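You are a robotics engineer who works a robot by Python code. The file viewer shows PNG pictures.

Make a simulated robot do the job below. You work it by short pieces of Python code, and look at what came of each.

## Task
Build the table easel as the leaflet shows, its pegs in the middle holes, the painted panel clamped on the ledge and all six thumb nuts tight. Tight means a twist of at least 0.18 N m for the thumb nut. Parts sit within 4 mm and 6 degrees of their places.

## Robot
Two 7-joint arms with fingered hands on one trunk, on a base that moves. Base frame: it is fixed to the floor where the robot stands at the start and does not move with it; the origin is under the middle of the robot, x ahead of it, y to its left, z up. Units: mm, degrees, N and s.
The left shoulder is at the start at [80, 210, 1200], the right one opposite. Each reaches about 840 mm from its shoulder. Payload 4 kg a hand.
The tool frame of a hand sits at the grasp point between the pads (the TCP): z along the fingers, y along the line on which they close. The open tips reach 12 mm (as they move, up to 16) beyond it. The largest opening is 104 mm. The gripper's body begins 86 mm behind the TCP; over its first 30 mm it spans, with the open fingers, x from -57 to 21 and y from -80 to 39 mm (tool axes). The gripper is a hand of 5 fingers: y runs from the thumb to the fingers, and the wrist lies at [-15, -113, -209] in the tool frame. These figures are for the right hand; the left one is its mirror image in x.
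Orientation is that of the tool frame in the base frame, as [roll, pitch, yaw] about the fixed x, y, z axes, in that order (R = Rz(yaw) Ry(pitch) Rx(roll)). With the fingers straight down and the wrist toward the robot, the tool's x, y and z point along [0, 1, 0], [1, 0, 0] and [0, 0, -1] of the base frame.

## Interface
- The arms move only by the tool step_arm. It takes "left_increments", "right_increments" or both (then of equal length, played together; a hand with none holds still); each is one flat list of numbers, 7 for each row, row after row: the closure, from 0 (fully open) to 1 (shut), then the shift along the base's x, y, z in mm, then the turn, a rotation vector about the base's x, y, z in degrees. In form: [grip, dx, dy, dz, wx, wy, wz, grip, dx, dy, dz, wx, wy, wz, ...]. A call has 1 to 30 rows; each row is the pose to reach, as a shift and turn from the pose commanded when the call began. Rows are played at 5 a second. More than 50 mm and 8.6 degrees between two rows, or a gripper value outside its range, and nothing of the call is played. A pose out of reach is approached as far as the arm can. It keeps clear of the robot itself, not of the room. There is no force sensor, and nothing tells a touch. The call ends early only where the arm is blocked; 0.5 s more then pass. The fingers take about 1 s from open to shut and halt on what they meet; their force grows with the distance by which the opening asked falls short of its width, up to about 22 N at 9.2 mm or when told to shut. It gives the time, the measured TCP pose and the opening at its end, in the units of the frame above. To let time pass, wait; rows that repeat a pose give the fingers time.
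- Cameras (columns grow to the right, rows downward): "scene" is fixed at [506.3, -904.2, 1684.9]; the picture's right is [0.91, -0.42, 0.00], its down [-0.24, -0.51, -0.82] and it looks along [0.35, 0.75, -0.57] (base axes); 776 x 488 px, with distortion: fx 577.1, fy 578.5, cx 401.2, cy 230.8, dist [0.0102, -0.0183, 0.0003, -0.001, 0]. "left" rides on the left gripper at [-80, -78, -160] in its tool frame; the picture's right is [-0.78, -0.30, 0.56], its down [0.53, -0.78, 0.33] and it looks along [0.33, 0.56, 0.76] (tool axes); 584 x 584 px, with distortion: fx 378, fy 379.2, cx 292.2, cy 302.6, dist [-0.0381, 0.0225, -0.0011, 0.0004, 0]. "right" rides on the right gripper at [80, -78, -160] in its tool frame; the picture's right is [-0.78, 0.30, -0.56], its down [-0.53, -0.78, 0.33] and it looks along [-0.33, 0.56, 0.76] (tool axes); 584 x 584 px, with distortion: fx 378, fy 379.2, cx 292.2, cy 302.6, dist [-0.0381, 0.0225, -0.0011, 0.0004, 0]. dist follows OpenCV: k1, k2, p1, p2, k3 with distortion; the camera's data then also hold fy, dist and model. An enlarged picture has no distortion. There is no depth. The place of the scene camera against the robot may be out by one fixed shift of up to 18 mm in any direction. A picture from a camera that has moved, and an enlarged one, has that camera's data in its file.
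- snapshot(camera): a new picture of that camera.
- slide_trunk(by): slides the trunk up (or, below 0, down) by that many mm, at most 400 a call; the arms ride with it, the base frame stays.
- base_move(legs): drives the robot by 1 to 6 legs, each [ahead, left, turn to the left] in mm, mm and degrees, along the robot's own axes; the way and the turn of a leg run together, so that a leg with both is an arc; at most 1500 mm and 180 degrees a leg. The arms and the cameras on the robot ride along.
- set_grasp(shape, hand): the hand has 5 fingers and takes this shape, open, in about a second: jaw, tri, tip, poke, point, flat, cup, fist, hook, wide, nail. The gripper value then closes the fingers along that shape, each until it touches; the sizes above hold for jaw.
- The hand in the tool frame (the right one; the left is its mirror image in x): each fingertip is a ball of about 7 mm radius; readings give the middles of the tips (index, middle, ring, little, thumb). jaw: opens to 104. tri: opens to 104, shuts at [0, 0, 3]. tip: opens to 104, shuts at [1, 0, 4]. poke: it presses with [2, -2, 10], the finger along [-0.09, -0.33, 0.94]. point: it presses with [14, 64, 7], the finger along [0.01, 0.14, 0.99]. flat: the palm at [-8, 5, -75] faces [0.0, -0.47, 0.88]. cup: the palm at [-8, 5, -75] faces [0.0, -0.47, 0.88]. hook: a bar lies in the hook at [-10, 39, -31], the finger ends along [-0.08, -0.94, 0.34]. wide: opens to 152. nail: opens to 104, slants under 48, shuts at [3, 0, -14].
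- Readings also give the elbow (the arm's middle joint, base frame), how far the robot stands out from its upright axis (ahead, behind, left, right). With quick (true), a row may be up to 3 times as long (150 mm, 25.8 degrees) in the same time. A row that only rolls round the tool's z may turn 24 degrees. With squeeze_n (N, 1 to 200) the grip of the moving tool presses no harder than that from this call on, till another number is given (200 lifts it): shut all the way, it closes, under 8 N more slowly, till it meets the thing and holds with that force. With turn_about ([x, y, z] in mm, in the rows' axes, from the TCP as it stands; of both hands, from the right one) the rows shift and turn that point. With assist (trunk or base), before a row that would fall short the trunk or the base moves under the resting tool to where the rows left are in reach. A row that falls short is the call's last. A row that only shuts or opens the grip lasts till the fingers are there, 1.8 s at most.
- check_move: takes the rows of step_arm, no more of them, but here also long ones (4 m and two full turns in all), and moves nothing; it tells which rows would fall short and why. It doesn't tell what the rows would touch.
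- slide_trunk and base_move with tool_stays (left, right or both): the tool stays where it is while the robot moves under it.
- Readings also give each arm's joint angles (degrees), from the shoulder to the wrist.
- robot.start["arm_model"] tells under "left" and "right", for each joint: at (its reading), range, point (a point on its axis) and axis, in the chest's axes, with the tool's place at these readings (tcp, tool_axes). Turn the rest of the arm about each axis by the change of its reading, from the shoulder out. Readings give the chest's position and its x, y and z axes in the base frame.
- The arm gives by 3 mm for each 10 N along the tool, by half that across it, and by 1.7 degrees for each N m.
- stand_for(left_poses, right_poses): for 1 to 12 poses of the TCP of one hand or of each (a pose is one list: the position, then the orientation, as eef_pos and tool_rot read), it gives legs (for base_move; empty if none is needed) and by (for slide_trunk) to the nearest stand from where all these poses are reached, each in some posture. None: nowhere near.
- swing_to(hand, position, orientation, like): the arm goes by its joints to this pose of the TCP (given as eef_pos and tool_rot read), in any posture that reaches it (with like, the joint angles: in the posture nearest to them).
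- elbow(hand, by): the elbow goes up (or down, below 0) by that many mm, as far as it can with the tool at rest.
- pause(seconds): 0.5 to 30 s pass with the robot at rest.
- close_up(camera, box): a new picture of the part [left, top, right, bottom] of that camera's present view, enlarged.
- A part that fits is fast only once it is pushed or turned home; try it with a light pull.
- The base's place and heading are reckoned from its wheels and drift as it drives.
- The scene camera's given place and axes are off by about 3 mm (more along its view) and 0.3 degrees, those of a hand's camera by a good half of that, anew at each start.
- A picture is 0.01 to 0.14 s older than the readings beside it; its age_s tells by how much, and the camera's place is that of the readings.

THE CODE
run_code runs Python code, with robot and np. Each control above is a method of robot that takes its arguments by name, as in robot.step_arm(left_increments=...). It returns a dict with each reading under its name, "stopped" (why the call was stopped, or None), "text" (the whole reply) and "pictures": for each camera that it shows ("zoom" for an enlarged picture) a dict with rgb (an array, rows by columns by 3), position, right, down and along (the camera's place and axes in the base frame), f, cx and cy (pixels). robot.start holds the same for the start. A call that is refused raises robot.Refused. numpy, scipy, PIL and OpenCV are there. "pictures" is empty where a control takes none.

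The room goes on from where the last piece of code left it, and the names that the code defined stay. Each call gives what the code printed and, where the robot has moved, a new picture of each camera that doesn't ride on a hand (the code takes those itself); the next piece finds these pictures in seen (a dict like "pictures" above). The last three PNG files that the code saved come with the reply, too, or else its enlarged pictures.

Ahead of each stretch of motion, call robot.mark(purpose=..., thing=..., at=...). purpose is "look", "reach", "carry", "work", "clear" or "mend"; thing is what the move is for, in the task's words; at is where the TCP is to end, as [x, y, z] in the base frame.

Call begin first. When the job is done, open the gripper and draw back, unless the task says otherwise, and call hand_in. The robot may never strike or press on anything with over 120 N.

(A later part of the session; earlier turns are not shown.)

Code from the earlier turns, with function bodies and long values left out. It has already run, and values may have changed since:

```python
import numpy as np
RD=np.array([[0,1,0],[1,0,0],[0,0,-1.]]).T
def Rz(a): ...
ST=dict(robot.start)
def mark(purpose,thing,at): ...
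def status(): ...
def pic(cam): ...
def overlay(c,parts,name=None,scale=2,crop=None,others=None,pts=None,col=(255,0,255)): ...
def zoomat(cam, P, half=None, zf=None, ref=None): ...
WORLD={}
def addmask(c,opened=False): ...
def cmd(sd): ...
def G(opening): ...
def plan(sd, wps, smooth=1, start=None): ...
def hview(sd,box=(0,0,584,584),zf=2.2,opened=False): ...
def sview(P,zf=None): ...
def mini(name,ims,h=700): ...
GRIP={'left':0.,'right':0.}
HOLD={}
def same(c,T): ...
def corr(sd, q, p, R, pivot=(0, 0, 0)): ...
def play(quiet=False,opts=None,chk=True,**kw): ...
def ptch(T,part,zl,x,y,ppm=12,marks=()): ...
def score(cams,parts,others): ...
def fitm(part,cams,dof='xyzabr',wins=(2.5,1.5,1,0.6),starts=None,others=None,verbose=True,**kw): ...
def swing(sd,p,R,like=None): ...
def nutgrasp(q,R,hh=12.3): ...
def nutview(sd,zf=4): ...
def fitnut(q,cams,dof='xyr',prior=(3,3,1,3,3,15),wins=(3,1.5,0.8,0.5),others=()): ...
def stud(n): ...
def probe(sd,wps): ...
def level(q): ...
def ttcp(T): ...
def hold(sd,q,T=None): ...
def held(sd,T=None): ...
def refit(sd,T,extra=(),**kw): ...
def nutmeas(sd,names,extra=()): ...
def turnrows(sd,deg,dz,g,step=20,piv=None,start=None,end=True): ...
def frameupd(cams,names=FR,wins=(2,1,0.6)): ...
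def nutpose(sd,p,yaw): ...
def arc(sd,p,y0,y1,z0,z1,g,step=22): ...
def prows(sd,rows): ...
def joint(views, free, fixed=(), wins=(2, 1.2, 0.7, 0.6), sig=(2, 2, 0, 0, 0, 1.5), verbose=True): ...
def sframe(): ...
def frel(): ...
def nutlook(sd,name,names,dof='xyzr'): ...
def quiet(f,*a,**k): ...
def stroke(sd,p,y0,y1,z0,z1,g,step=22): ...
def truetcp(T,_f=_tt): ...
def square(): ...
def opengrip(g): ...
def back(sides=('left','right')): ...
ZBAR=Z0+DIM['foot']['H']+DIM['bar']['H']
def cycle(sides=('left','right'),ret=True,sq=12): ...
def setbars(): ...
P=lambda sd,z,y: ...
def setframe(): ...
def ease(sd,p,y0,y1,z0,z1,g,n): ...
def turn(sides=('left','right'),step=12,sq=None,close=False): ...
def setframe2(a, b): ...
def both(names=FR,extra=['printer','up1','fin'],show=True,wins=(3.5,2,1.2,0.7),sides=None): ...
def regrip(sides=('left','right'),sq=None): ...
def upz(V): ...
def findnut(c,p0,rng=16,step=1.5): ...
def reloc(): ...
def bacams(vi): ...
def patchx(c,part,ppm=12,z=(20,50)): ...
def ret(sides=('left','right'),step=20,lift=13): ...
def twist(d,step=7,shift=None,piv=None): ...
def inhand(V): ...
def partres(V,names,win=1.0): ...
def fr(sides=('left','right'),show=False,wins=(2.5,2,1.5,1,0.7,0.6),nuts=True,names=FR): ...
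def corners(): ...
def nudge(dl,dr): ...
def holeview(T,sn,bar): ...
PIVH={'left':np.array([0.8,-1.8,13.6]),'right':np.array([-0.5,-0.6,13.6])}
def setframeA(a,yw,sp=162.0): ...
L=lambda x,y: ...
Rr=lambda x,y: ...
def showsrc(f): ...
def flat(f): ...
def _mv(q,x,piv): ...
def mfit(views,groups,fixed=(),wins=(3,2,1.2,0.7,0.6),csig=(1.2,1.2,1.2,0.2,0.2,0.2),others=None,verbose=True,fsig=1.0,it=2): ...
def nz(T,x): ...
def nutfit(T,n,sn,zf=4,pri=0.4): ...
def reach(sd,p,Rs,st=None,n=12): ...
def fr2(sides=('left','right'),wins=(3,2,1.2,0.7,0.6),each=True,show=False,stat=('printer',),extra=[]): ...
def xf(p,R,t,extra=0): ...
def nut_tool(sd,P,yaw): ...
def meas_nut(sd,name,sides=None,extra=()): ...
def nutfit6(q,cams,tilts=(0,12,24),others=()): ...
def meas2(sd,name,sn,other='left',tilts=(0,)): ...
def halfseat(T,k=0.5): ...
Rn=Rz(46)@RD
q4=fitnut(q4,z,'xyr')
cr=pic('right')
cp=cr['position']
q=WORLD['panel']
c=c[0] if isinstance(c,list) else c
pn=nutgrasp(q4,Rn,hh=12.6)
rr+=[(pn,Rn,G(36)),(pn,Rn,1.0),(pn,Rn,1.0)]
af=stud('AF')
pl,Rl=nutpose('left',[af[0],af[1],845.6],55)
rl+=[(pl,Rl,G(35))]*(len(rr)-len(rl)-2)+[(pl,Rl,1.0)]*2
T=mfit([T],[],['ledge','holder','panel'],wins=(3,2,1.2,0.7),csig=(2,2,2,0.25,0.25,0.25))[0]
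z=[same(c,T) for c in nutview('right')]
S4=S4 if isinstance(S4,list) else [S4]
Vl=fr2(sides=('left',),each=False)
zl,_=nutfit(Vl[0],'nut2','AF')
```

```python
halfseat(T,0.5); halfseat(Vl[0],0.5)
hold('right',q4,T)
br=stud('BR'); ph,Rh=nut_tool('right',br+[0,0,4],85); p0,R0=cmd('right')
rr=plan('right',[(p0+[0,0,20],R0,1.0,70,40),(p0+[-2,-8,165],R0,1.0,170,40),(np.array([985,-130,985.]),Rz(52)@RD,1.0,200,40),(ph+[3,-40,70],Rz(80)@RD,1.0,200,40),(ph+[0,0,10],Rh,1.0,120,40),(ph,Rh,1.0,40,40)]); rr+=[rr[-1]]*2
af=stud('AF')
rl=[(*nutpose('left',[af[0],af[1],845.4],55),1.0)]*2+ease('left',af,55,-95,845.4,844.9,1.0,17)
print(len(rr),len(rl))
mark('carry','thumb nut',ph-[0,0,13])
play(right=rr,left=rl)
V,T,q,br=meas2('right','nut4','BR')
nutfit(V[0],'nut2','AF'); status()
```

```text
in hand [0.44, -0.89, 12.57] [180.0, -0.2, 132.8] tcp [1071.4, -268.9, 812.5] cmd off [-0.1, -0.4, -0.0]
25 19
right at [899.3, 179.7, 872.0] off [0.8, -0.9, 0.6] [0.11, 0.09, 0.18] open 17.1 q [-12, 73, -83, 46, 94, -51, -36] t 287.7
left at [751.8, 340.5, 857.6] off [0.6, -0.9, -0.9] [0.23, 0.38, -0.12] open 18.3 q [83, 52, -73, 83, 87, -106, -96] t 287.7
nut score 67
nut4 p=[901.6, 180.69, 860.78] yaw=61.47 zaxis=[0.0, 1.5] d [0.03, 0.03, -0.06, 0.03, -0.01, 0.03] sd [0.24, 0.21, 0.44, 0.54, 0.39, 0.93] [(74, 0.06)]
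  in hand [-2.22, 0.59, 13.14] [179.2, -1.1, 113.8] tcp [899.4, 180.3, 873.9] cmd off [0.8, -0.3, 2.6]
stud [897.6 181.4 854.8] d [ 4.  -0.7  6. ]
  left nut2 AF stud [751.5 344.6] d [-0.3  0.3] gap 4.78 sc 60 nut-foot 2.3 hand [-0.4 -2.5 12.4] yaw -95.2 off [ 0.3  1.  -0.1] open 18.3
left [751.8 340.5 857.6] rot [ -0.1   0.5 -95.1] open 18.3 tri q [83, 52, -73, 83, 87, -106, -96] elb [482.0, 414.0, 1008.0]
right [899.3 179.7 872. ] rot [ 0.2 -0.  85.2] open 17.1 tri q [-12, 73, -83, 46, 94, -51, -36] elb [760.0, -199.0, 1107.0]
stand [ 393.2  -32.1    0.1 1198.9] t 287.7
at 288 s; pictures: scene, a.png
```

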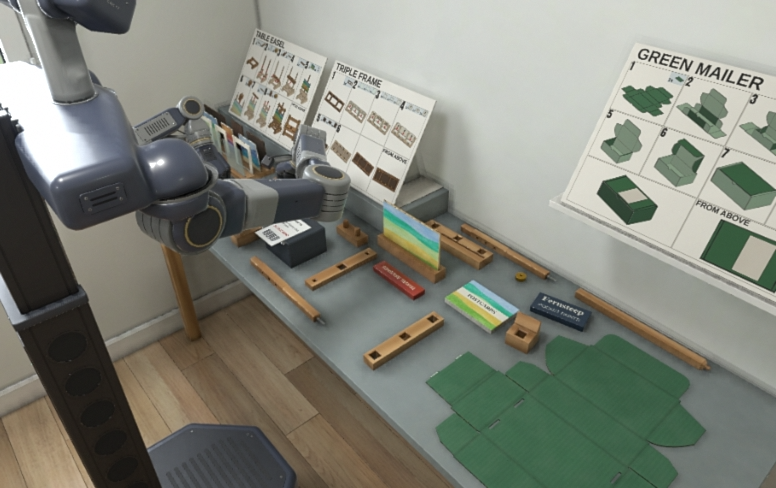

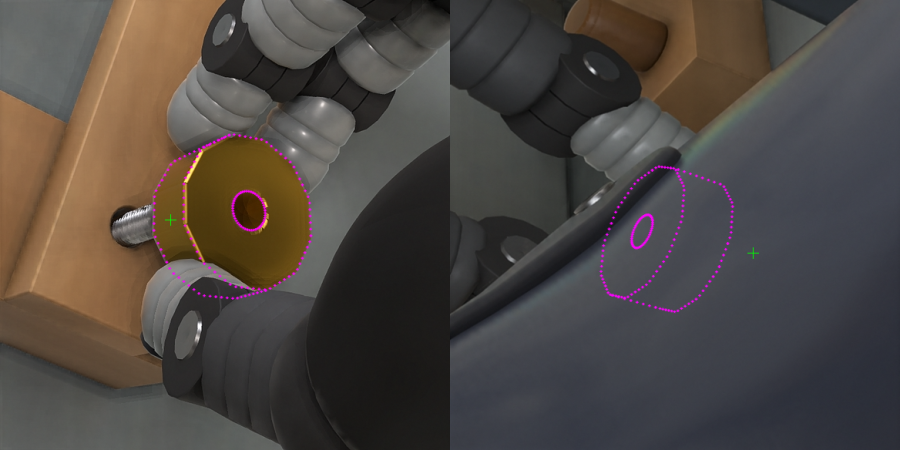

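```python
halfseat(T,0.6); qn=held('right')
p,R=corr('right',qn,br+[0,0,2.0],level(qn))
rr=plan('right',[(p,R,1.0,20,12)]); rr+=[rr[-1]]*2
play(right=rr)
V,T,q,br=meas2('right','nut4','BR',other=None)
S4=sview([q.p+[0,0,8]],zf=6); S4=S4 if isinstance(S4,list) else [S4]
mini('b.png',[overlay(S4[0],[q],scale=1)],400)
```

```text
right at [895.8, 180.5, 869.0] off [0.4, -0.2, -0.9] [-0.22, 0.2, 0.1] open 17.1 q [-11, 72, -82, 47, 94, -50, -36] t 288.5
nut score 63
nut4 p=[898.7, 181.63, 856.57] yaw=60.85 zaxis=[0.2, 0.2] d [0.18, 0.1, -0.27, 0.46, -0.73, -0.41] sd [0.25, 0.23, 0.44, 0.55, 0.4, 0.95] [(74, 0.07)]
  in hand [-2.1, 0.47, 12.92] [179.2, -1.2, 114.4] tcp [896.6, 181.1, 869.5] cmd off [1.2, 0.4, -0.4]
stud [897.2 182.1 854.8] d [ 1.5 -0.5  1.8]
at 289 s; pictures: scene, a.png, b.png
```

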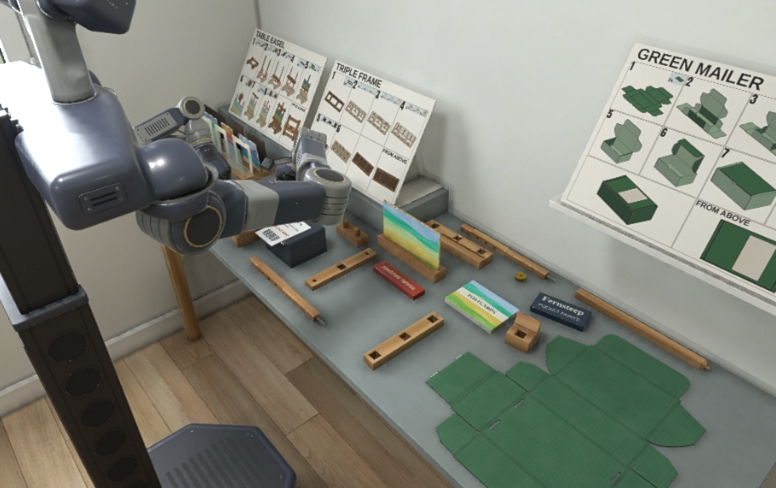

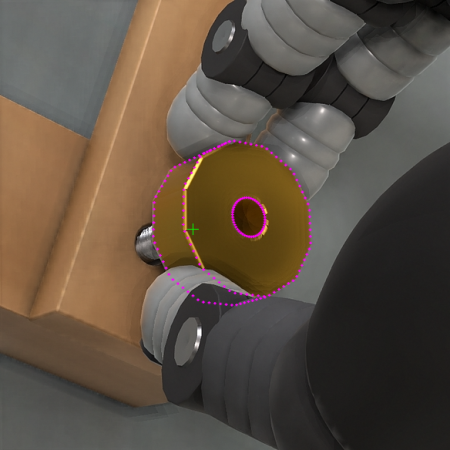

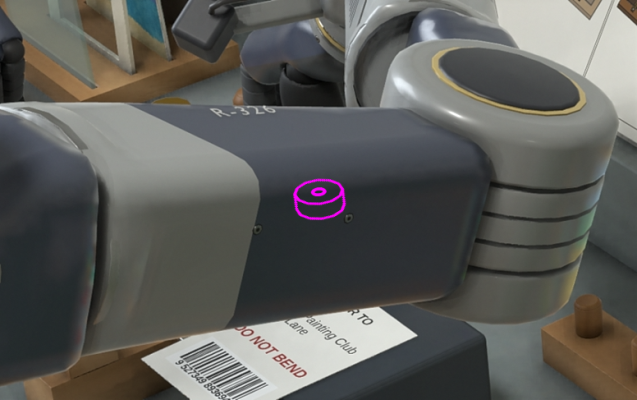

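```python
halfseat(T,0.75); qn=held('right'); qn.p=qn.p+[-0.2,-0.15,0.3]
p,R=corr('right',qn,br+[0,0,0.8],level(qn))
rr=[(p,R,1.0),(p-[0,0,1.6],R,1.0)]+[(p+[0.8*np.cos(a),0.8*np.sin(a),-2.4-0.2*i],R,1.0) for i,a in enumerate(np.arange(5)*np.pi*0.4)]+[(p-[0,0,4.0],R,1.0)]*2
play(right=rr)
V,T,q,br=meas2('right','nut4','BR',other=None,tilts=(0,7))
```

```text
right at [894.8, 180.9, 862.5] off [-0.5, -0.8, -1.7] [-0.05, -0.03, -0.03] open 17.9 q [-11, 72, -82, 47, 93, -50, -36] t 290.4
nut score 63
nut4 p=[895.36, 182.62, 848.25] yaw=90.34 zaxis=[2.1, -1.3] d [0.26, 0.14, -0.4, 0.12, -0.37, 0.24] sd [0.25, 0.24, 0.44, 0.56, 0.41, 1.0] [(72, 0.06)]
  in hand [-1.55, 0.11, 12.79] [-178.2, -0.8, 84.8] tcp [893.9, 182.2, 861.0] cmd off [-1.4, 0.5, -3.2]
stud [894.7 181.4 854.8] d [ 0.7  1.2 -6.5]
at 290 s; pictures: scene, a.png
```

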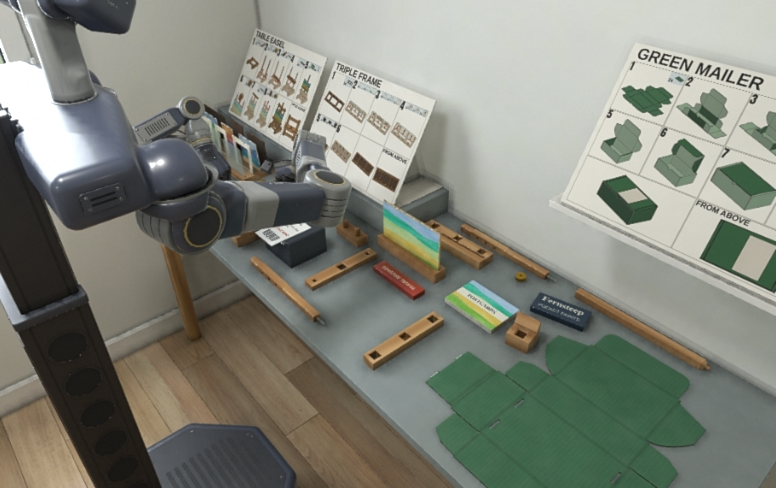

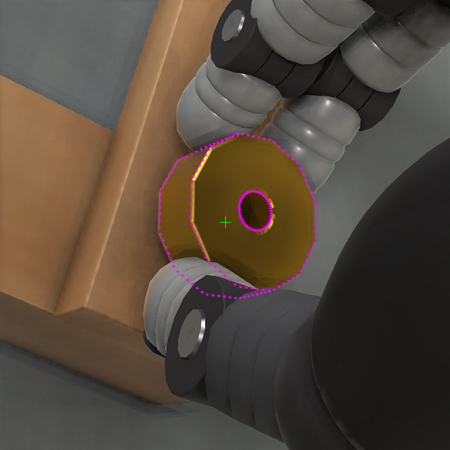

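```python
ON={'left':('nut2','AF'),'right':('nut4','BR')}; YW={'left':(65,-95),'right':(105,-28)}; ZN={'left':846.0,'right':846.0}
halfseat(T,0.6); HOLD.pop('right',None)
p0,R0=cmd('right'); br=stud('BR')
P1=nutpose('right',[br[0],br[1],845.4],85)
rr=[((p0+P1[0])/2,R0,1.0),(*P1,1.0),(*P1,1.0)]+ease('right',br,85,-28,845.4,845.0,1.0,13)
mark('work','thumb nuts',P1[0])
play(right=rr)
def look(sides=('left','right'),each=True,show=False,k=0.6):
    V=fr2(sides,each=each,show=show,extra=[])
    for T in V:
        sd=T[0]['cam']; n,sn=ON[sd]; WORLD[n].p[2]=ZN[sd]; nutfit(T,n,sn); halfseat(T,k); ZN[sd]=max(ZBAR+0.6,0.5*ZN[sd]+0.5*WORLD[n].p[2])
        f=np.array(ST[sd+'_fingertips']); print('     tips',f[[0,1,4]].round(1).tolist())
    return V
V=look(show=True); status()
```

```text
right at [895.7, 179.4, 858.9] off [0.2, -2.1, 0.3] [-0.35, 0.41, -0.32] open 17.9 q [-41, 77, -93, 29, 50, -85, 104] t 294.0
frame ([-2.19, -161.02, 0.0], [0.0, 0.0, -0.77]) bars -0.86 -1.68 A -0.46
  corners  AR -0.40 (0.2,0.7) BR 0.37 (-0.9,-0.7) AF -1.22 (-0.9,-0.7) BF -0.44 (0.4,-0.2)
  A [822.2 342.4] cam [[-2.4, 0.2, 0.6, 0.0, 0.1, -0.1], [1.0, -1.4, 0.4, -0.1, 0.0, -0.4]]
  left nut2 AF stud [748. 343.] d [-0.4  0.4] gap 4.79 sc 59 nut-foot 0.5 hand [-1.2 -2.5 11.5] yaw -95.1 off [-2.5 -0.6 -1. ] open 18.6
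     tips [[-9.4, 14.4, 4.2], [9.3, 13.0, 3.9], [1.0, -19.4, 2.3]]
  right nut4 BR stud [892.9 179.8] d [-0.1  0.1] gap 5.14 sc 61 nut-foot 13.7 hand [-1.8  0.2 12.4] yaw -27.7 off [-1.9  0.2  0.2] open 17.9
     tips [[8.0, 13.0, 2.2], [-9.0, 15.4, 3.9], [-1.7, -18.0, 3.4]]
left [752.1 340.2 857.4] rot [ -0.2   0.4 -95.1] open 18.6 tri q [83, 52, -73, 83, 87, -106, -96] elb [483.0, 414.0, 1010.0]
right [895.7 179.4 858.9] rot [ -0.4   0.3 -28.3] open 17.9 tri q [-41, 77, -93, 29, 50, -85, 104] elb [711.0, -66.0, 1135.0]
stand [ 393.2  -32.1    0.1 1199.7] t 294.0
at 294 s; pictures: scene, a.png
```

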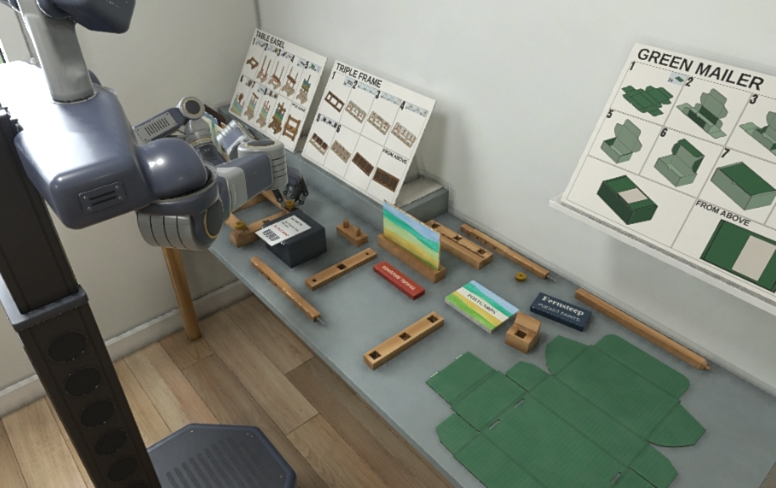

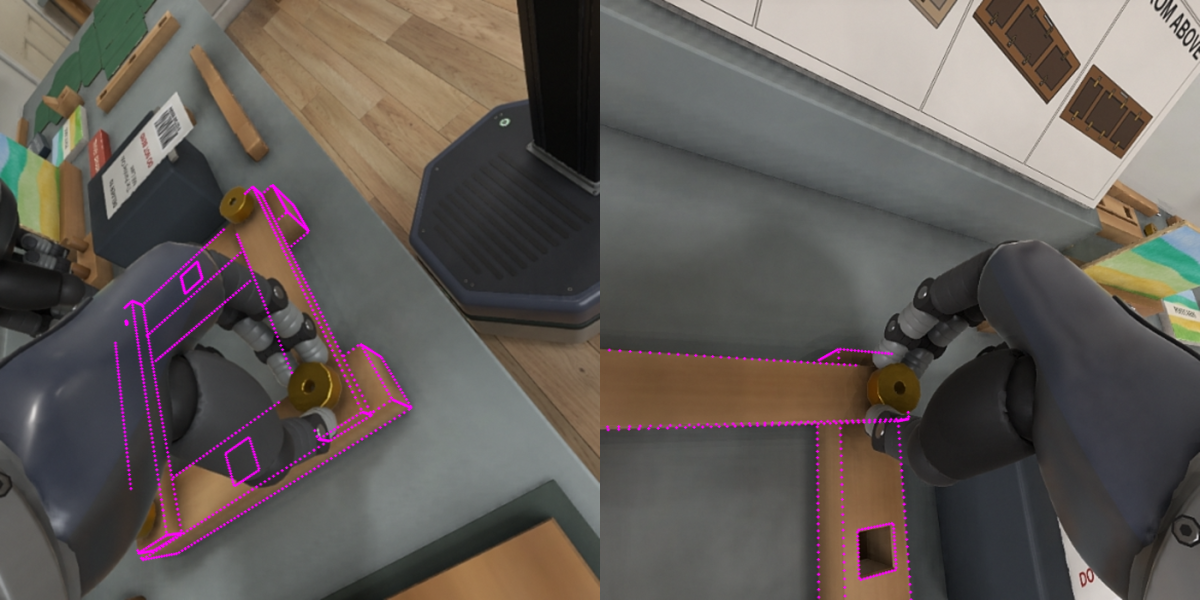

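```python
def stroke2(sides=('left','right'),sq=11,bias=0.0,home=0.5,step=12,y1=None,dz=-0.4):
    # from hover at YW[0]: down, pinch, (shift), turn to YW[1]
    K={}; y1=y1 or {sd:YW[sd][1] for sd in sides}
    n=int(np.ceil(max(YW[sd][0]-y1[sd] for sd in sides)/step))+1
    S={sd:stud(ON[sd][1]) for sd in ON}; mid=(S['left']+S['right'])/2; dg=(S['right']-S['left']); dg/=np.linalg.norm(dg)
    sh=np.clip((HOME-mid)*home,-2,2)*[1,1,0] if len(sides)==2 else np.zeros(3)
    for sd in sides:
        z=max(ZN[sd]+dz,ZBAR+0.4); p,R=nutpose(sd,[*S[sd][:2],z],YW[sd][0]); g=GRIP[sd]
        tp=S[sd]+sh+dg*bias*(1 if sd=='left' else -1); z1=max(z-1.15*(YW[sd][0]-y1[sd])/360,ZBAR+0.4)
        K[sd]=[(p+[0,0,8],R,g),(p+[0,0,2],R,g),(p,R,g),(p,R,1.0),(*nutpose(sd,[*tp[:2],z],YW[sd][0]),1.0)]+ease(sd,tp,YW[sd][0],y1[sd],z,z1,1.0,n)
        ZN[sd]=max(ZBAR+0.6,ZN[sd]-(z-z1))
    play(quiet=True,opts=dict(squeeze_n=sq),**K)
def yawof(R): return np.degrees(np.arctan2(R[1,1],R[0,1]))
def ret2(sides=('left','right'),step=20,lift=13):
    y={sd:yawof(cmd(sd)[1]) for sd in sides}; n=int(np.ceil(max(abs(YW[sd][0]-y[sd]) for sd in sides)/step))+1; K={}
    for sd in sides:
        p,R=cmd(sd); piv=p+R@PIVH[sd]; p1,R1=nutpose(sd,piv+[0,0,lift],y[sd])
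        K[sd]=[(p,R,G(31)),(p+[0,0,lift*0.6],R,G(31)),(p1,R1,G(35))]+ease(sd,piv,y[sd],YW[sd][0],piv[2]+lift,piv[2]+lift,G(35),n)
    play(quiet=True,**K)
HOME=np.array([826.,262,0])
ret2(); V=look(each=False); status()
```

```text
frame ([-2.19, -161.02, 0.0], [0.0, 0.0, -0.77]) bars -1.0 -1.82 A -0.6
  corners  AR -0.40 (0.2,0.7) BR 0.37 (-0.9,-0.7) AF -1.22 (-0.9,-0.7) BF -0.44 (0.4,-0.2)
  A [822.5 342. ] cam [[1.5, 3.2, 0.7, -0.1, 0.1, 0.1], [-0.5, 1.6, -0.3, -0.1, -0.1, 0.2]]
  left nut2 AF stud [748.3 342.8] d [ 0.2 -0.2] gap 4.40 sc 54 nut-foot 2.4 hand [ 3.8 -6.5 27.2] yaw 65.2 off [2.6 2.9 1.9] open 36.0
     tips [[-8.5, 25.3, 4.0], [8.9, 25.2, 4.1], [0.3, -25.0, 3.6]]
  right nut4 BR stud [892.8 179.3] d [0.2 0. ] gap 4.83 sc 62 nut-foot 13.3 hand [ 1.2 -3.1 26.1] yaw 104.7 off [0.6 0.6 0.5] open 36.3
     tips [[7.8, 23.6, 3.8], [-8.7, 24.2, 3.8], [0.5, -25.2, 2.6]]
left [754.5 343.3 872. ] rot [-0.2 -0.  65.4] open 36.0 tri q [82, 5, -67, 122, -24, -98, 43] elb [459.0, 199.0, 898.0]
right [894.1 180.9 872.1] rot [  0.3  -0.  104.8] open 36.3 tri q [-19, 74, -75, 30, 103, -65, -66] elb [751.0, -163.0, 1111.0]
stand [ 393.2  -32.1    0.1 1199.6] t 297.9
at 298 s; pictures: scene, z.png
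```

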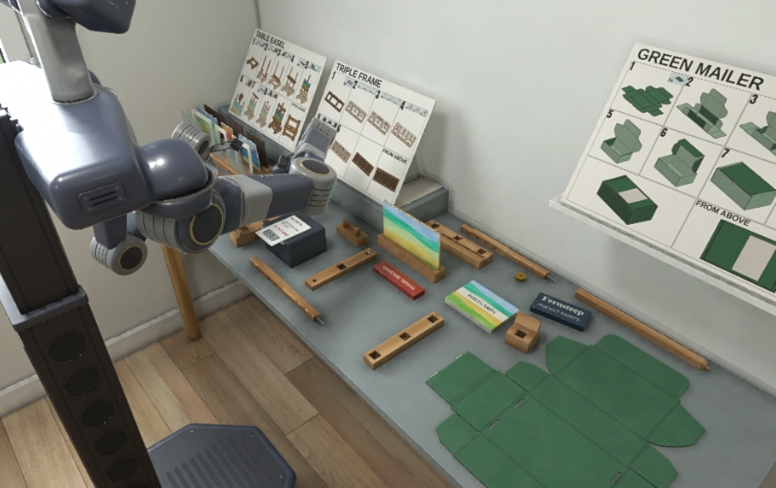

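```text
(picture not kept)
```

```python
def look(sides=('left','right'),each=True,show=False,k=0.6,tips=False):
    V=fr2(sides,each=each,show=show,extra=[]) if each else quiet(fr2,sides,each=False,show=show)
    for T in V:
        sd=T[0]['cam']; n,sn=ON[sd]; WORLD[n].p[2]=ZN[sd]; nutfit(T,n,sn); halfseat(T,k); ZN[sd]=max(ZBAR+0.6,0.5*ZN[sd]+0.5*WORLD[n].p[2])
        if tips: f=np.array(ST[sd+'_fingertips']); print('     tips',f[[0,1,4]].round(1).tolist())
    return V
def okhover(V,lim=6):
    for T in V:
        sd=T[0]['cam']; q=WORLD[ON[sd][0]]; p,R=ttcp(T)
        if np.linalg.norm(((q.p-p)@R-PIVH[sd])[:2])>lim or np.linalg.norm((q.p-stud(ON[sd][1]))[:2])>1.2: return False
    return True
for T in V: halfseat(T,0.25)
for k in range(3):
    stroke2(); print('end'); V=look(each=False,k=0,tips=True)
    if not okhover(V,5): print('check'); break
    ret2(); print('hover'); V=look(each=False,k=0.6)
    if not okhover(V,9): print('check'); break
print(ZN,WORLD['footA'].p,WORLD['footA'].yaw(),ST['t'])
```

```text
end
  left nut2 AF stud [749.3 341.2] d [-0.3  0.4] gap 4.32 sc 57 nut-foot 25.4 hand [ 2.  -1.3 12.9] yaw -95.2 off [-2.5 -1.1 -0.1] open 18.7
     tips [[-9.2, 13.1, 3.0], [8.7, 15.3, 3.9], [1.0, -18.3, 2.7]]
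  right nut4 BR stud [894.8 178.6] d [0.1 0.2] gap 4.50 sc 60 nut-foot 2.6 hand [-0.   0.3 13.4] yaw -28.3 off [-0.8 -1.   0.3] open 18.5
     tips [[7.8, 13.5, 2.3], [-7.9, 15.4, 4.4], [-0.4, -18.5, 2.7]]
hover
  left nut2 AF stud [749.6 341.4] d [0.3 0. ] gap 3.82 sc 59 nut-foot 26.1 hand [ 1.1 -2.9 25.1] yaw 65.1 off [ 0.3 -0.9 -1.4] open 35.9
  right nut4 BR stud [894.9 178.6] d [ 0.1 -0. ] gap 4.65 sc 69 nut-foot 2.7 hand [ 0.6 -1.5 26.4] yaw 104.9 off [ 0.9 -0.1  0.4] open 35.7
end
  left nut2 AF stud [748.2 341.6] d [-0.3  0.6] gap 4.39 sc 67 nut-foot 18.6 hand [-0.1 -2.9 12. ] yaw -95.0 off [-2.6 -1.4 -0.3] open 18.4
     tips [[-9.4, 14.2, 3.8], [7.5, 12.7, 3.3], [-0.2, -19.6, 2.8]]
  right nut4 BR stud [895.7 180.6] d [ 0.5 -0.4] gap 2.91 sc 63 nut-foot 24.2 hand [ 0.8 -1.4 12.2] yaw -28.0 off [-0.4 -0.9 -2.3] open 18.2
     tips [[8.9, 13.2, 3.8], [-9.5, 13.4, 2.0], [0.0, -19.8, 2.9]]
hover
  left nut2 AF stud [748.9 342. ] d [0.3 0.2] gap 3.09 sc 59 nut-foot 18.4 hand [ 1.8 -3.2 26.3] yaw 65.2 off [-0.9  0.5 -0.3] open 35.9
  right nut4 BR stud [895.9 180.7] d [0.3 0.2] gap 4.04 sc 76 nut-foot 24.0 hand [-0.2  1.8 26.5] yaw 104.9 off [ 0.4 -0.9  0.2] open 34.8
end
  left nut2 AF stud [751.3 342.7] d [0.1 0.4] gap 3.79 sc 55 nut-foot 13.8 hand [ 4.1 -3.1 11.8] yaw -95.0 off [-2.6 -0.3 -0.6] open 17.2
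     tips [[-8.2, 10.3, 3.7], [8.9, 13.9, 2.7], [0.3, -18.3, 3.1]]
  right nut4 BR stud [897.4 180.6] d [0.  0.5] gap 3.97 sc 64 nut-foot 15.4 hand [ 0.2  0.  11.7] yaw -28.0 off [-1.1 -0.2 -0.9] open 16.4
     tips [[9.4, 14.5, 4.3], [-9.0, 15.1, 3.3], [0.1, -18.4, 2.8]]
hover
  left nut2 AF stud [751.4 343. ] d [ 0.6 -0. ] gap 2.77 sc 67 nut-foot 13.6 hand [-0.2 -1.9 26.3] yaw 65.1 off [ 0.4  1.1 -0.1] open 34.9
  right nut4 BR stud [897.5 180.9] d [-0.1  0.2] gap 3.57 sc 70 nut-foot 14.5 hand [-0.3 -1.2 25.1] yaw 105.1 off [-0.3  0.7 -0.9] open 35.2
{'left': np.float64(844.3249832266689), 'right': np.float64(844.8585199792223)} [825.6 343.  800. ] -0.02489468723207149 327.2
at 327 s; pictures: scene, z.png
```

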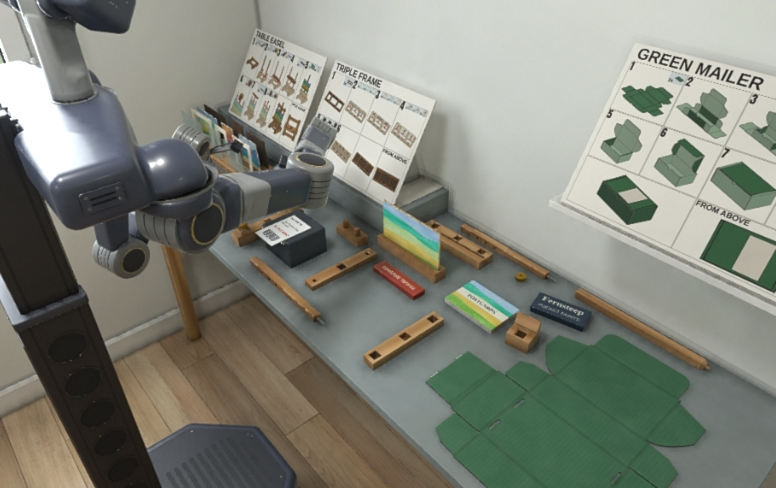

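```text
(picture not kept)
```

```python
TURNS={'left':611,'right':487}
YW['left']=(65,-55)
for k in range(4):
    stroke2(); TURNS={sd:TURNS[sd]+YW[sd][0]-YW[sd][1]-4 for sd in TURNS}; print('end',TURNS); V=look(each=False,k=0,tips=True)
    if not okhover(V,5) or min(ST[sd+'_fingertips'][4][0] for sd in ON)<-3: print('check'); break
    YW['left']=(45,-55)
    ret2(); print('hover'); V=look(each=False,k=0.6)
    if not okhover(V,9): print('check'); break
print(ZN,WORLD['footA'].p,WORLD['footA'].yaw(),ST['t'])
```

```text
end {'left': 727, 'right': 616}
  left nut2 AF stud [749.7 340.6] d [ 0.8 -0.1] gap 2.49 sc 62 nut-foot 13.6 hand [ 0.1 -2.5 12. ] yaw -55.6 off [-0.6 -2.6 -1.4] open 17.2
     tips [[-8.3, 14.0, 4.5], [10.0, 13.5, 3.4], [1.7, -18.9, 2.7]]
  right nut4 BR stud [898.9 181.3] d [-0.3  0.7] gap 3.87 sc 63 nut-foot 0.7 hand [ 1.6 -0.8 13.2] yaw -28.1 off [-0.6 -0.9  0.7] open 14.1
     tips [[8.7, 13.8, 5.1], [-8.0, 12.7, 3.9], [0.6, -18.5, 2.7]]
hover
  left nut2 AF stud [749.2 340.5] d [ 0.7 -0.3] gap 2.93 sc 59 nut-foot 13.6 hand [ 0.7 -6.  27.7] yaw 45.2 off [0.8 0.3 1.7] open 34.7
  right nut4 BR stud [898.9 181.7] d [-0.2  0.6] gap 2.45 sc 74 nut-foot 0.1 hand [-1.9  0.2 26. ] yaw 105.2 off [-0.6  0.1 -0.9] open 34.7
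end {'left': 823, 'right': 745}
  left nut2 AF stud [748.6 336.9] d [-0.3  0.1] gap 2.38 sc 61 nut-foot 6.8 hand [ 0.8 -1.1 12.7] yaw -55.1 off [-2.3 -3.3 -0.6] open 17.2
     tips [[-9.0, 15.7, 3.4], [8.1, 15.2, 4.0], [0.1, -19.0, 2.9]]
  right nut4 BR stud [900.8 180.5] d [ 1.  -0.4] gap 1.92 sc 63 nut-foot 17.4 hand [ 0.1  1.3 13.2] yaw -28.2 off [ 0.2 -1.7 -0.6] open 16.6
     tips [[8.5, 16.7, 4.0], [-9.5, 15.9, 4.6], [-1.0, -17.2, 3.0]]
hover
  left nut2 AF stud [749.  337.1] d [-0.2 -0.1] gap 2.58 sc 63 nut-foot 7.9 hand [-0.2 -4.3 26.2] yaw 44.9 off [-0.4 -1.4  0.1] open 34.4
  right nut4 BR stud [900.9 180.3] d [0.8 0.1] gap 3.83 sc 64 nut-foot 16.6 hand [-0.9 -2.2 27. ] yaw 105.1 off [ 1.2 -0.   2. ] open 33.4
end {'left': 919, 'right': 874}
  left nut2 AF stud [749.6 337.6] d [ 0.1 -0.2] gap 1.63 sc 57 nut-foot 27.2 hand [ 2.9 -1.1 13.1] yaw -55.3 off [-2.  -1.9 -0.7] open 17.5
     tips [[-9.1, 13.1, 4.2], [9.7, 14.7, 4.2], [-0.6, -18.3, 3.0]]
  right nut4 BR stud [902.2 181.7] d [ 1.  -0.3] gap 1.46 sc 69 nut-foot 4.4 hand [ 0.6  1.  12.3] yaw -28.3 off [ 0.1 -0.8 -2. ] open 17.2
     tips [[7.7, 15.0, 3.5], [-9.6, 14.8, 4.0], [-0.1, -16.6, 3.0]]
hover
  left nut2 AF stud [749.8 338.1] d [-0.2  0.1] gap 2.11 sc 66 nut-foot 26.0 hand [ 0.8 -2.2 26. ] yaw 44.9 off [ 0.2 -0.2 -0.3] open 34.9
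  right nut4 BR stud [902.4 182.1] d [ 0.4 -0.1] gap 3.30 sc 68 nut-foot 5.3 hand [-2.  -1.  25.6] yaw 104.8 off [-0.1  0.1  0. ] open 34.1
end {'left': 1015, 'right': 1003}
  left nut2 AF stud [748.6 337.4] d [ 0.1 -0.1] gap 1.56 sc 53 nut-foot 19.7 hand [ 2.2 -1.8 13.1] yaw -55.5 off [-2.3 -2.5 -0.2] open 16.9
     tips [[-9.2, 12.0, 3.8], [7.7, 14.6, 3.5], [-1.1, -18.5, 3.6]]
  right nut4 BR stud [901.6 181.8] d [ 1.  -0.2] gap 1.27 sc 62 nut-foot 23.4 hand [ 0.7 -0.4 12.6] yaw -28.3 off [-0.3 -2.3 -1.6] open 18.4
     tips [[9.3, 13.7, 3.9], [-8.7, 12.9, 4.5], [0.0, -18.5, 3.8]]
hover
  left nut2 AF stud [748.6 337.8] d [-0.1 -0. ] gap 1.95 sc 63 nut-foot 19.6 hand [ 1.1 -2.6 26.5] yaw 45.2 off [-0.4 -0.9  0.6] open 34.7
  right nut4 BR stud [901.8 182.3] d [0.6 0.1] gap 2.98 sc 73 nut-foot 22.1 hand [-0.4 -0.3 24.8] yaw 105.2 off [ 0.2 -0.9 -0.7] open 35.5
{'left': np.float64(843.0284662971844), 'right': np.float64(843.6056233627443)} [822.8 341.  800. ] 2.5111464256620466 364.0
at 364 s; pictures: scene, z.png
```

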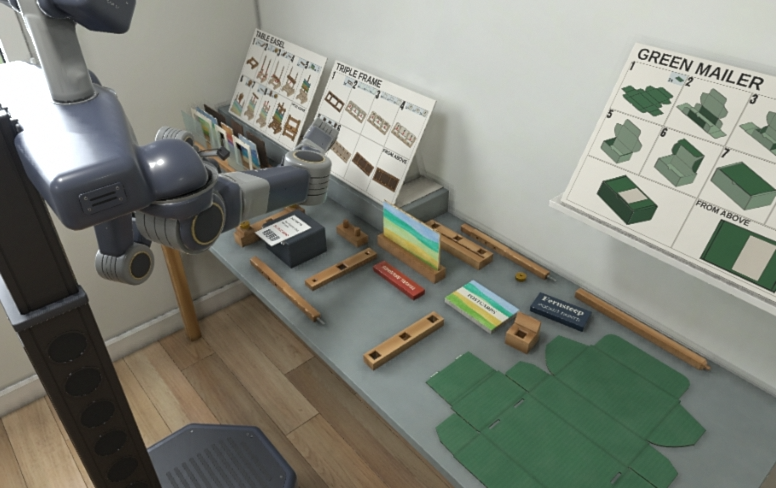

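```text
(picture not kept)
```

```python
status()
V=look(each=True,show=True,k=0)
print(ZN,TURNS)
```

```text
left [751.6 335.9 870.6] rot [ 0.1  0.1 45. ] open 34.7 tri q [80, -6, -53, 126, -14, -86, 12] elb [451.0, 142.0, 904.0]
right [902.6 180.8 867.5] rot [ -0.1   0.1 105.2] open 35.5 tri q [-22, 76, -84, 24, 114, -64, -71] elb [753.0, -152.0, 1128.0]
stand [ 393.2  -32.1    0.1 1199.6] t 364.0
frame ([-1.09, -160.44, 0.0], [0.0, 0.0, -0.14]) bars 1.67 1.39 A 2.07
  corners  AR -0.40 (0.4,0.6) BR -0.26 (0.4,0.6) AF -0.68 (-0.4,-0.7) BF -0.54 (0.4,-0.4)
  A [822.9 340.5] cam [[2.2, 1.9, 1.3, -0.1, 0.0, -0.1], [0.9, 0.7, 1.1, -0.1, 0.0, 0.2]]
  left nut2 AF stud [748.7 337.8] d [-0.1 -0.2] gap 2.07 sc 62 nut-foot 20.1 hand [ 1.  -2.7 26.4] yaw 44.9 off [ 0.  -0.4  0.2] open 34.7
  right nut4 BR stud [901.7 182.6] d [ 0.2 -0. ] gap 2.21 sc 74 nut-foot 21.2 hand [-0.5 -0.2 25. ] yaw 105.1 off [-0.5 -0.2 -0.9] open 35.5
{'left': np.float64(843.16895761407), 'right': np.float64(843.5291907653342)} {'left': 1015, 'right': 1003}
at 364 s; pictures: a.png
```

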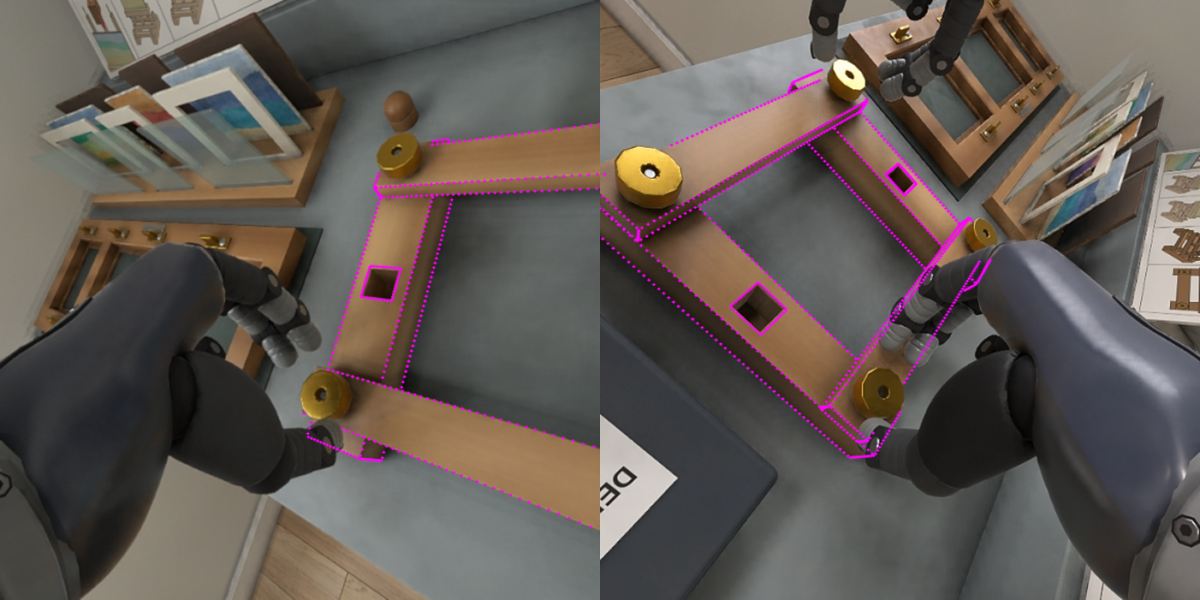

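```python
mark('work','thumb nuts',cmd('right')[0]-[0,0,12])
for k in range(2):
    stroke2(bias=0.3); TURNS={sd:TURNS[sd]+YW[sd][0]-YW[sd][1]-4 for sd in TURNS}; print('end',TURNS); V=look(each=True,k=0,tips=True)
    if not okhover(V,5) or min(ST[sd+'_fingertips'][4][0] for sd in ON)<-2.2: print('check'); break
    ret2(); print('hover'); V=look(each=True,k=0.6)
    if not okhover(V,9): print('check'); break
print(ZN,ST['t'])
```

```text
end {'left': 1111, 'right': 1132}
frame ([-1.39, -160.03, 0.0], [0.0, 0.0, -0.17]) bars 2.08 1.51 A 2.32
  corners  AR -0.24 (0.5,0.6) BR -0.07 (-0.2,0.9) AF -0.82 (-0.6,-1.0) BF -0.65 (0.3,-0.2)
  A [821.9 339. ] cam [[-1.2, -1.3, 0.1, -0.1, -0.1, 0.1], [2.0, -0.8, 1.0, 0.0, 0.1, 0.0]]
  left nut2 AF stud [747.8 336. ] d [ 0. -0.] gap 1.71 sc 65 nut-foot 11.8 hand [ 0.4 -0.9 12.1] yaw -55.6 off [-1.7 -1.5 -1. ] open 18.5
     tips [[-9.0, 16.2, 4.0], [9.7, 14.7, 2.9], [0.0, -17.3, 2.5]]
  right nut4 BR stud [901.2 181.9] d [ 0.  -0.1] gap 1.86 sc 60 nut-foot 20.3 hand [-2.3  0.2 13.1] yaw -28.1 off [-0.6  0.  -0.1] open 17.3
     tips [[8.4, 13.7, 3.7], [-10.0, 15.8, 3.9], [-0.1, -17.7, 2.0]]
hover
frame ([-1.74, -160.2, 0.0], [0.0, 0.0, -0.22]) bars 1.84 1.45 A 2.22
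  corners  AR -0.39 (0.5,0.7) BR -0.16 (-0.2,0.8) AF -0.77 (-0.1,-1.0) BF -0.55 (0.3,-0.3)
  A [822.2 339. ] cam [[1.3, 0.9, 0.6, -0.1, -0.0, 0.1], [-0.9, 1.3, 1.1, -0.0, -0.0, 0.2]]
  left nut2 AF stud [748.  336.2] d [-0.  -0.2] gap 1.78 sc 61 nut-foot 12.0 hand [-0.2 -4.4 26.4] yaw 44.8 off [-0.1 -0.1  0.3] open 36.0
  right nut4 BR stud [900.8 181.5] d [0.3 0.1] gap 1.63 sc 66 nut-foot 17.5 hand [ 1.5 -2.9 26.2] yaw 104.9 off [ 0.6  0.6 -0.3] open 35.7
end {'left': 1207, 'right': 1261}
frame ([-0.66, -160.35, 0.0], [0.0, 0.0, 0.05]) bars 1.87 1.48 A 2.08
  corners  AR -0.21 (0.5,0.7) BR -0.26 (0.4,1.0) AF -0.59 (-0.7,-0.4) BF -0.65 (0.3,-0.2)
  A [820.2 339.2] cam [[-0.3, -1.8, -0.4, 0.0, -0.0, 0.1], [1.8, 0.4, 1.3, 0.1, 0.1, -0.0]]
  left nut2 AF stud [746.1 336.5] d [-0.4  0.1] gap 1.99 sc 63 nut-foot 9.2 hand [-0.3 -3.1 11.6] yaw -55.2 off [-1.7 -1.5 -1.1] open 16.5
     tips [[-9.1, 14.1, 4.0], [9.1, 12.7, 2.9], [0.2, -19.7, 3.1]]
  right nut4 BR stud [899.5 181.6] d [0.1 0.1] gap 1.60 sc 56 nut-foot 11.7 hand [-2.2 -0.1 12.4] yaw -28.1 off [-1.3  0.2 -0.5] open 15.0
     tips [[9.3, 12.3, 3.2], [-7.2, 15.9, 4.6], [-1.0, -17.9, 3.9]]
hover
frame ([-0.98, -160.49, 0.0], [0.0, 0.0, -0.01]) bars 1.63 1.48 A 2.03
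  corners  AR -0.40 (0.5,0.7) BR -0.40 (0.6,0.8) AF -0.55 (-0.2,-0.4) BF -0.54 (0.4,-0.3)
  A [820.5 339.2] cam [[0.7, 2.1, 0.0, -0.1, -0.1, 0.0], [-1.1, 1.7, 0.3, -0.1, -0.1, 0.0]]
  left nut2 AF stud [746.4 336.6] d [-0.1 -0. ] gap 1.28 sc 60 nut-foot 9.3 hand [ 2.1 -4.3 26.2] yaw 44.8 off [-0.1 -0.1 -0.1] open 34.3
  right nut4 BR stud [899.4 181.4] d [0.1 0. ] gap 1.48 sc 65 nut-foot 10.4 hand [ 0.9 -2.8 26.4] yaw 104.8 off [-1.   0.6  0.3] open 34.3
{'left': np.float64(842.7302011981283), 'right': np.float64(842.7095248974522)} 381.7
at 382 s; pictures: scene, z.png
```

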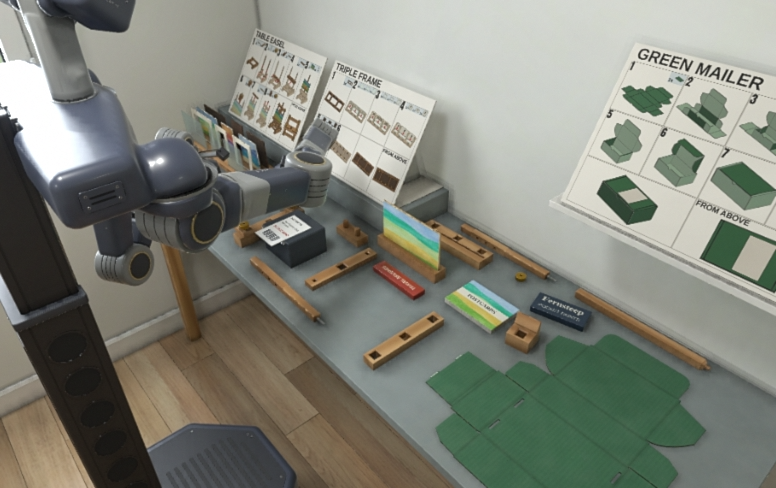

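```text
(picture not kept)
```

```python
def stroke3(sides=('left','right'),sq=12,bias=0.3,chunk=45,lim=-3.0,dz=-0.4,step=11.5,hold=()):
    S={sd:stud(ON[sd][1]) for sd in ON}; dg=(S['right']-S['left']); dg/=np.linalg.norm(dg)
    nch=int(np.ceil(max(YW[sd][0]-YW[sd][1] for sd in sides)/chunk)); Y={sd:np.linspace(YW[sd][0],YW[sd][1],nch+1) for sd in sides}; act=[s for s in sides if s not in hold]; Z={}; TPp={}
    for j in range(nch):
        K={}
        n=int(np.ceil(max(Y[sd][0]-Y[sd][1] for sd in act)/step))
        for sd in sides:
            rows=[]
            if j==0:
                Z[sd]=max(ZN[sd]+dz,ZBAR+0.4); p,R=nutpose(sd,[*S[sd][:2],Z[sd]],YW[sd][0]); g=GRIP[sd]; TPp[sd]=S[sd]+dg*bias*(1 if sd=='left' else -1)
                rows=[(p+[0,0,8],R,g),(p+[0,0,2],R,g),(p,R,g),(p,R,1.0),(*nutpose(sd,[*TPp[sd][:2],Z[sd]],YW[sd][0]),1.0)]
            if sd in act:
                rows+=[(*nutpose(sd,[*TPp[sd][:2],Z[sd]],Y[sd][j]+(Y[sd][j+1]-Y[sd][j])*(i+1)/n),1.0) for i in range(n)]; TURNS[sd]+=Y[sd][j]-Y[sd][j+1]
            if rows: K[sd]=rows
        play(quiet=True,opts=dict(squeeze_n=sq),**K)
        for sd in list(act):
            f=np.array(ST[sd+'_fingertips']); print('  ',sd,'yaw %.0f'%Y[sd][j+1],f[[0,1,4]].round(1).tolist())
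            if f[4,0]<lim: act.remove(sd); print('   ->',sd,'seated')
        if not act: break
    return act
act=stroke3(); print(act,TURNS)
V=look(each=True,k=0,show=True)
```

```text
left yaw 12 [[-8.9, 13.8, 3.8], [8.8, 13.0, 4.4], [-0.7, -19.9, 3.7]]
   right yaw 61 [[10.1, 11.0, 4.1], [-9.0, 14.3, 4.0], [-1.3, -18.5, 2.8]]
   left yaw -22 [[-8.9, 13.8, 3.8], [8.8, 13.0, 4.4], [0.0, -19.9, 2.4]]
   right yaw 16 [[9.3, 10.7, 5.1], [-9.0, 14.3, 4.0], [0.0, -19.0, 2.8]]
   left yaw -55 [[-8.9, 13.8, 3.8], [9.1, 12.3, 4.6], [0.0, -19.9, 2.4]]
   right yaw -28 [[8.9, 12.4, 4.8], [-10.6, 12.9, 3.8], [1.4, -18.9, 3.0]]
['left', 'right'] {'left': np.float64(1306.9999999999998), 'right': np.float64(1393.9999999999998)}
frame ([-0.56, -160.17, 0.0], [0.0, 0.0, -0.06]) bars 1.62 1.1 A 1.82
  corners  AR -0.20 (0.5,0.7) BR -0.14 (0.5,1.0) AF -0.72 (-1.1,-0.9) BF -0.66 (0.3,-0.3)
  A [818.9 339.4] cam [[-1.0, 0.2, 1.3, -0.1, -0.2, 0.1], [2.0, -0.5, 0.3, 0.2, 0.0, 0.0]]
  left nut2 AF stud [744.7 337. ] d [ 0.1 -0. ] gap 1.12 sc 61 nut-foot 4.7 hand [ 1.4 -3.4 12.7] yaw -55.3 off [-1.3 -1.1 -0.9] open 15.3
  right nut4 BR stud [897.6 181.6] d [-0.1  0.4] gap 1.75 sc 58 nut-foot 1.5 hand [-0.1 -1.1 12.8] yaw -27.8 off [-1.3 -0.3 -0.2] open 14.4
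at 388 s; pictures: scene, a.png
```

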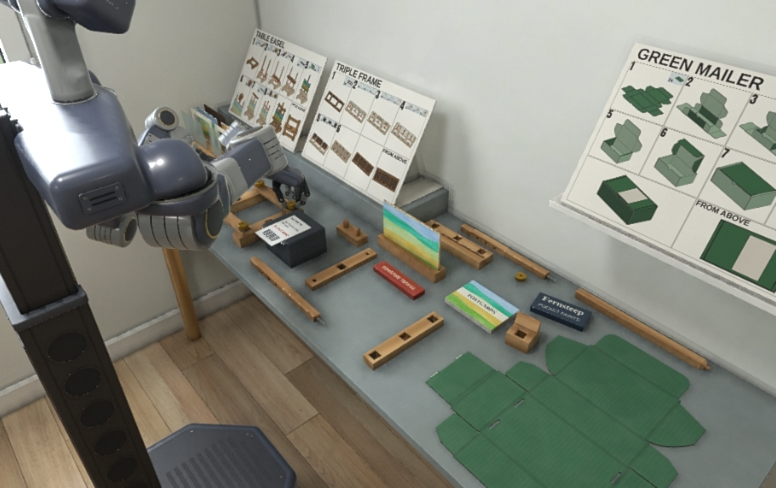

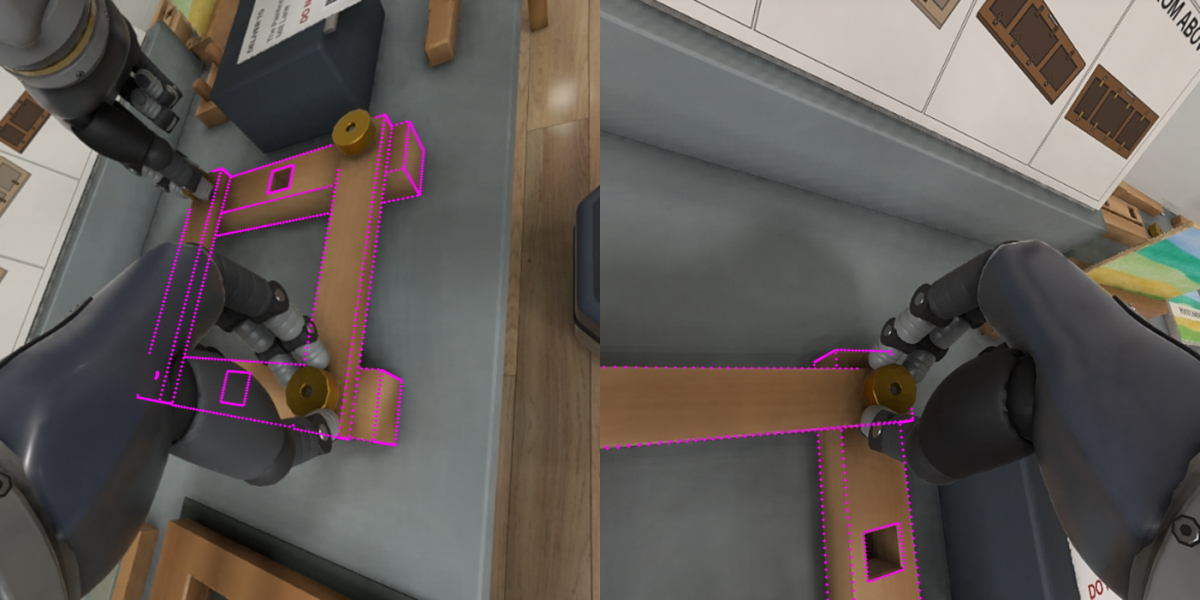

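```python
ret2(); V=look(each=True,k=0.6)
if okhover(V,9):
    act=stroke3(bias=0.1); print(act,TURNS)
    V=look(each=True,k=0,show=True)
```

```text
frame ([-0.95, -160.37, 0.0], [0.0, 0.0, -0.14]) bars 1.39 1.1 A 1.8
  corners  AR -0.41 (0.4,0.7) BR -0.27 (0.6,0.7) AF -0.71 (-0.6,-0.8) BF -0.56 (0.4,-0.3)
  A [819.3 339.1] cam [[1.8, 1.4, 0.8, -0.0, 0.1, 0.1], [-0.4, 1.3, 0.5, -0.0, -0.1, 0.1]]
  left nut2 AF stud [745.1 336.8] d [-0.1 -0.3] gap 1.36 sc 69 nut-foot 5.8 hand [ 2.1 -2.3 25.3] yaw 44.7 off [-0.3 -0.6 -1. ] open 33.0
  right nut4 BR stud [897.5 180.9] d [ 0.1 -0.1] gap 1.27 sc 77 nut-foot 0.7 hand [ 1.1  0.5 26. ] yaw 105.0 off [ 0.2 -1.4 -0.4] open 35.3
   left yaw 12 [[-9.4, 15.0, 3.6], [7.6, 14.1, 3.2], [0.1, -19.5, 2.4]]
   right yaw 61 [[9.4, 13.2, 3.9], [-8.7, 15.8, 3.1], [-0.9, -17.7, 3.0]]
   left yaw -22 [[-8.3, 14.3, 3.8], [7.6, 14.1, 3.2], [0.1, -19.5, 2.4]]
   right yaw 16 [[8.8, 11.6, 3.1], [-8.7, 15.8, 3.1], [0.1, -17.2, 3.0]]
   left yaw -55 [[-8.3, 14.3, 3.8], [7.6, 14.1, 3.2], [0.9, -19.2, 3.0]]
   right yaw -28 [[9.9, 12.3, 4.0], [-8.4, 16.3, 4.1], [0.1, -17.2, 3.0]]
['left', 'right'] {'left': np.float64(1406.9999999999995), 'right': np.float64(1526.9999999999995)}
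frame ([-1.37, -160.06, 0.0], [0.0, 0.0, -0.14]) bars 1.62 1.2 A 1.96
  corners  AR -0.33 (0.6,0.6) BR -0.19 (0.1,1.0) AF -0.76 (-0.4,-1.0) BF -0.62 (0.3,-0.2)
  A [817.7 338.9] cam [[-1.0, -0.0, 0.7, 0.0, -0.1, 0.1], [2.1, -1.0, -1.3, 0.0, 0.0, 0.0]]
  left nut2 AF stud [743.5 336.4] d [-0.2  0. ] gap 1.10 sc 65 nut-foot 28.1 hand [ 1.  -2.  12.3] yaw -55.1 off [-1.8 -0.5 -1.2] open 18.9
  right nut4 BR stud [895.9 181.2] d [-0.2  0.4] gap 1.47 sc 55 nut-foot 25.0 hand [-0.8 -0.1 13.5] yaw -27.7 off [-2.   1.1  0.3] open 15.5
at 399 s; pictures: scene, z.png, a.png
```

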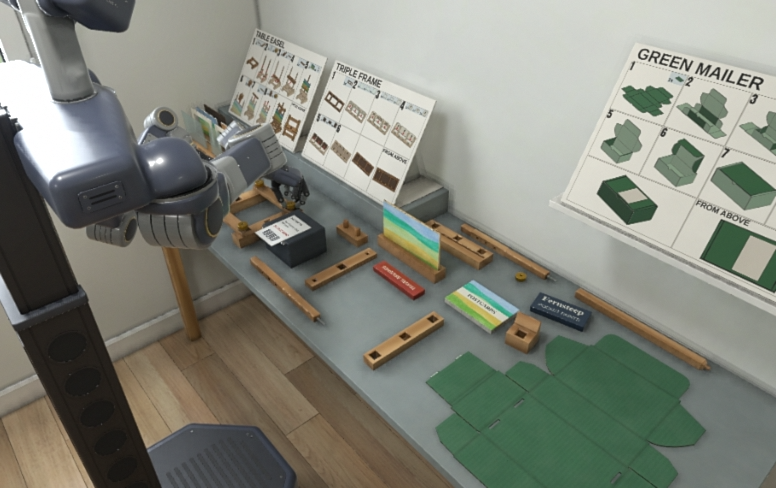

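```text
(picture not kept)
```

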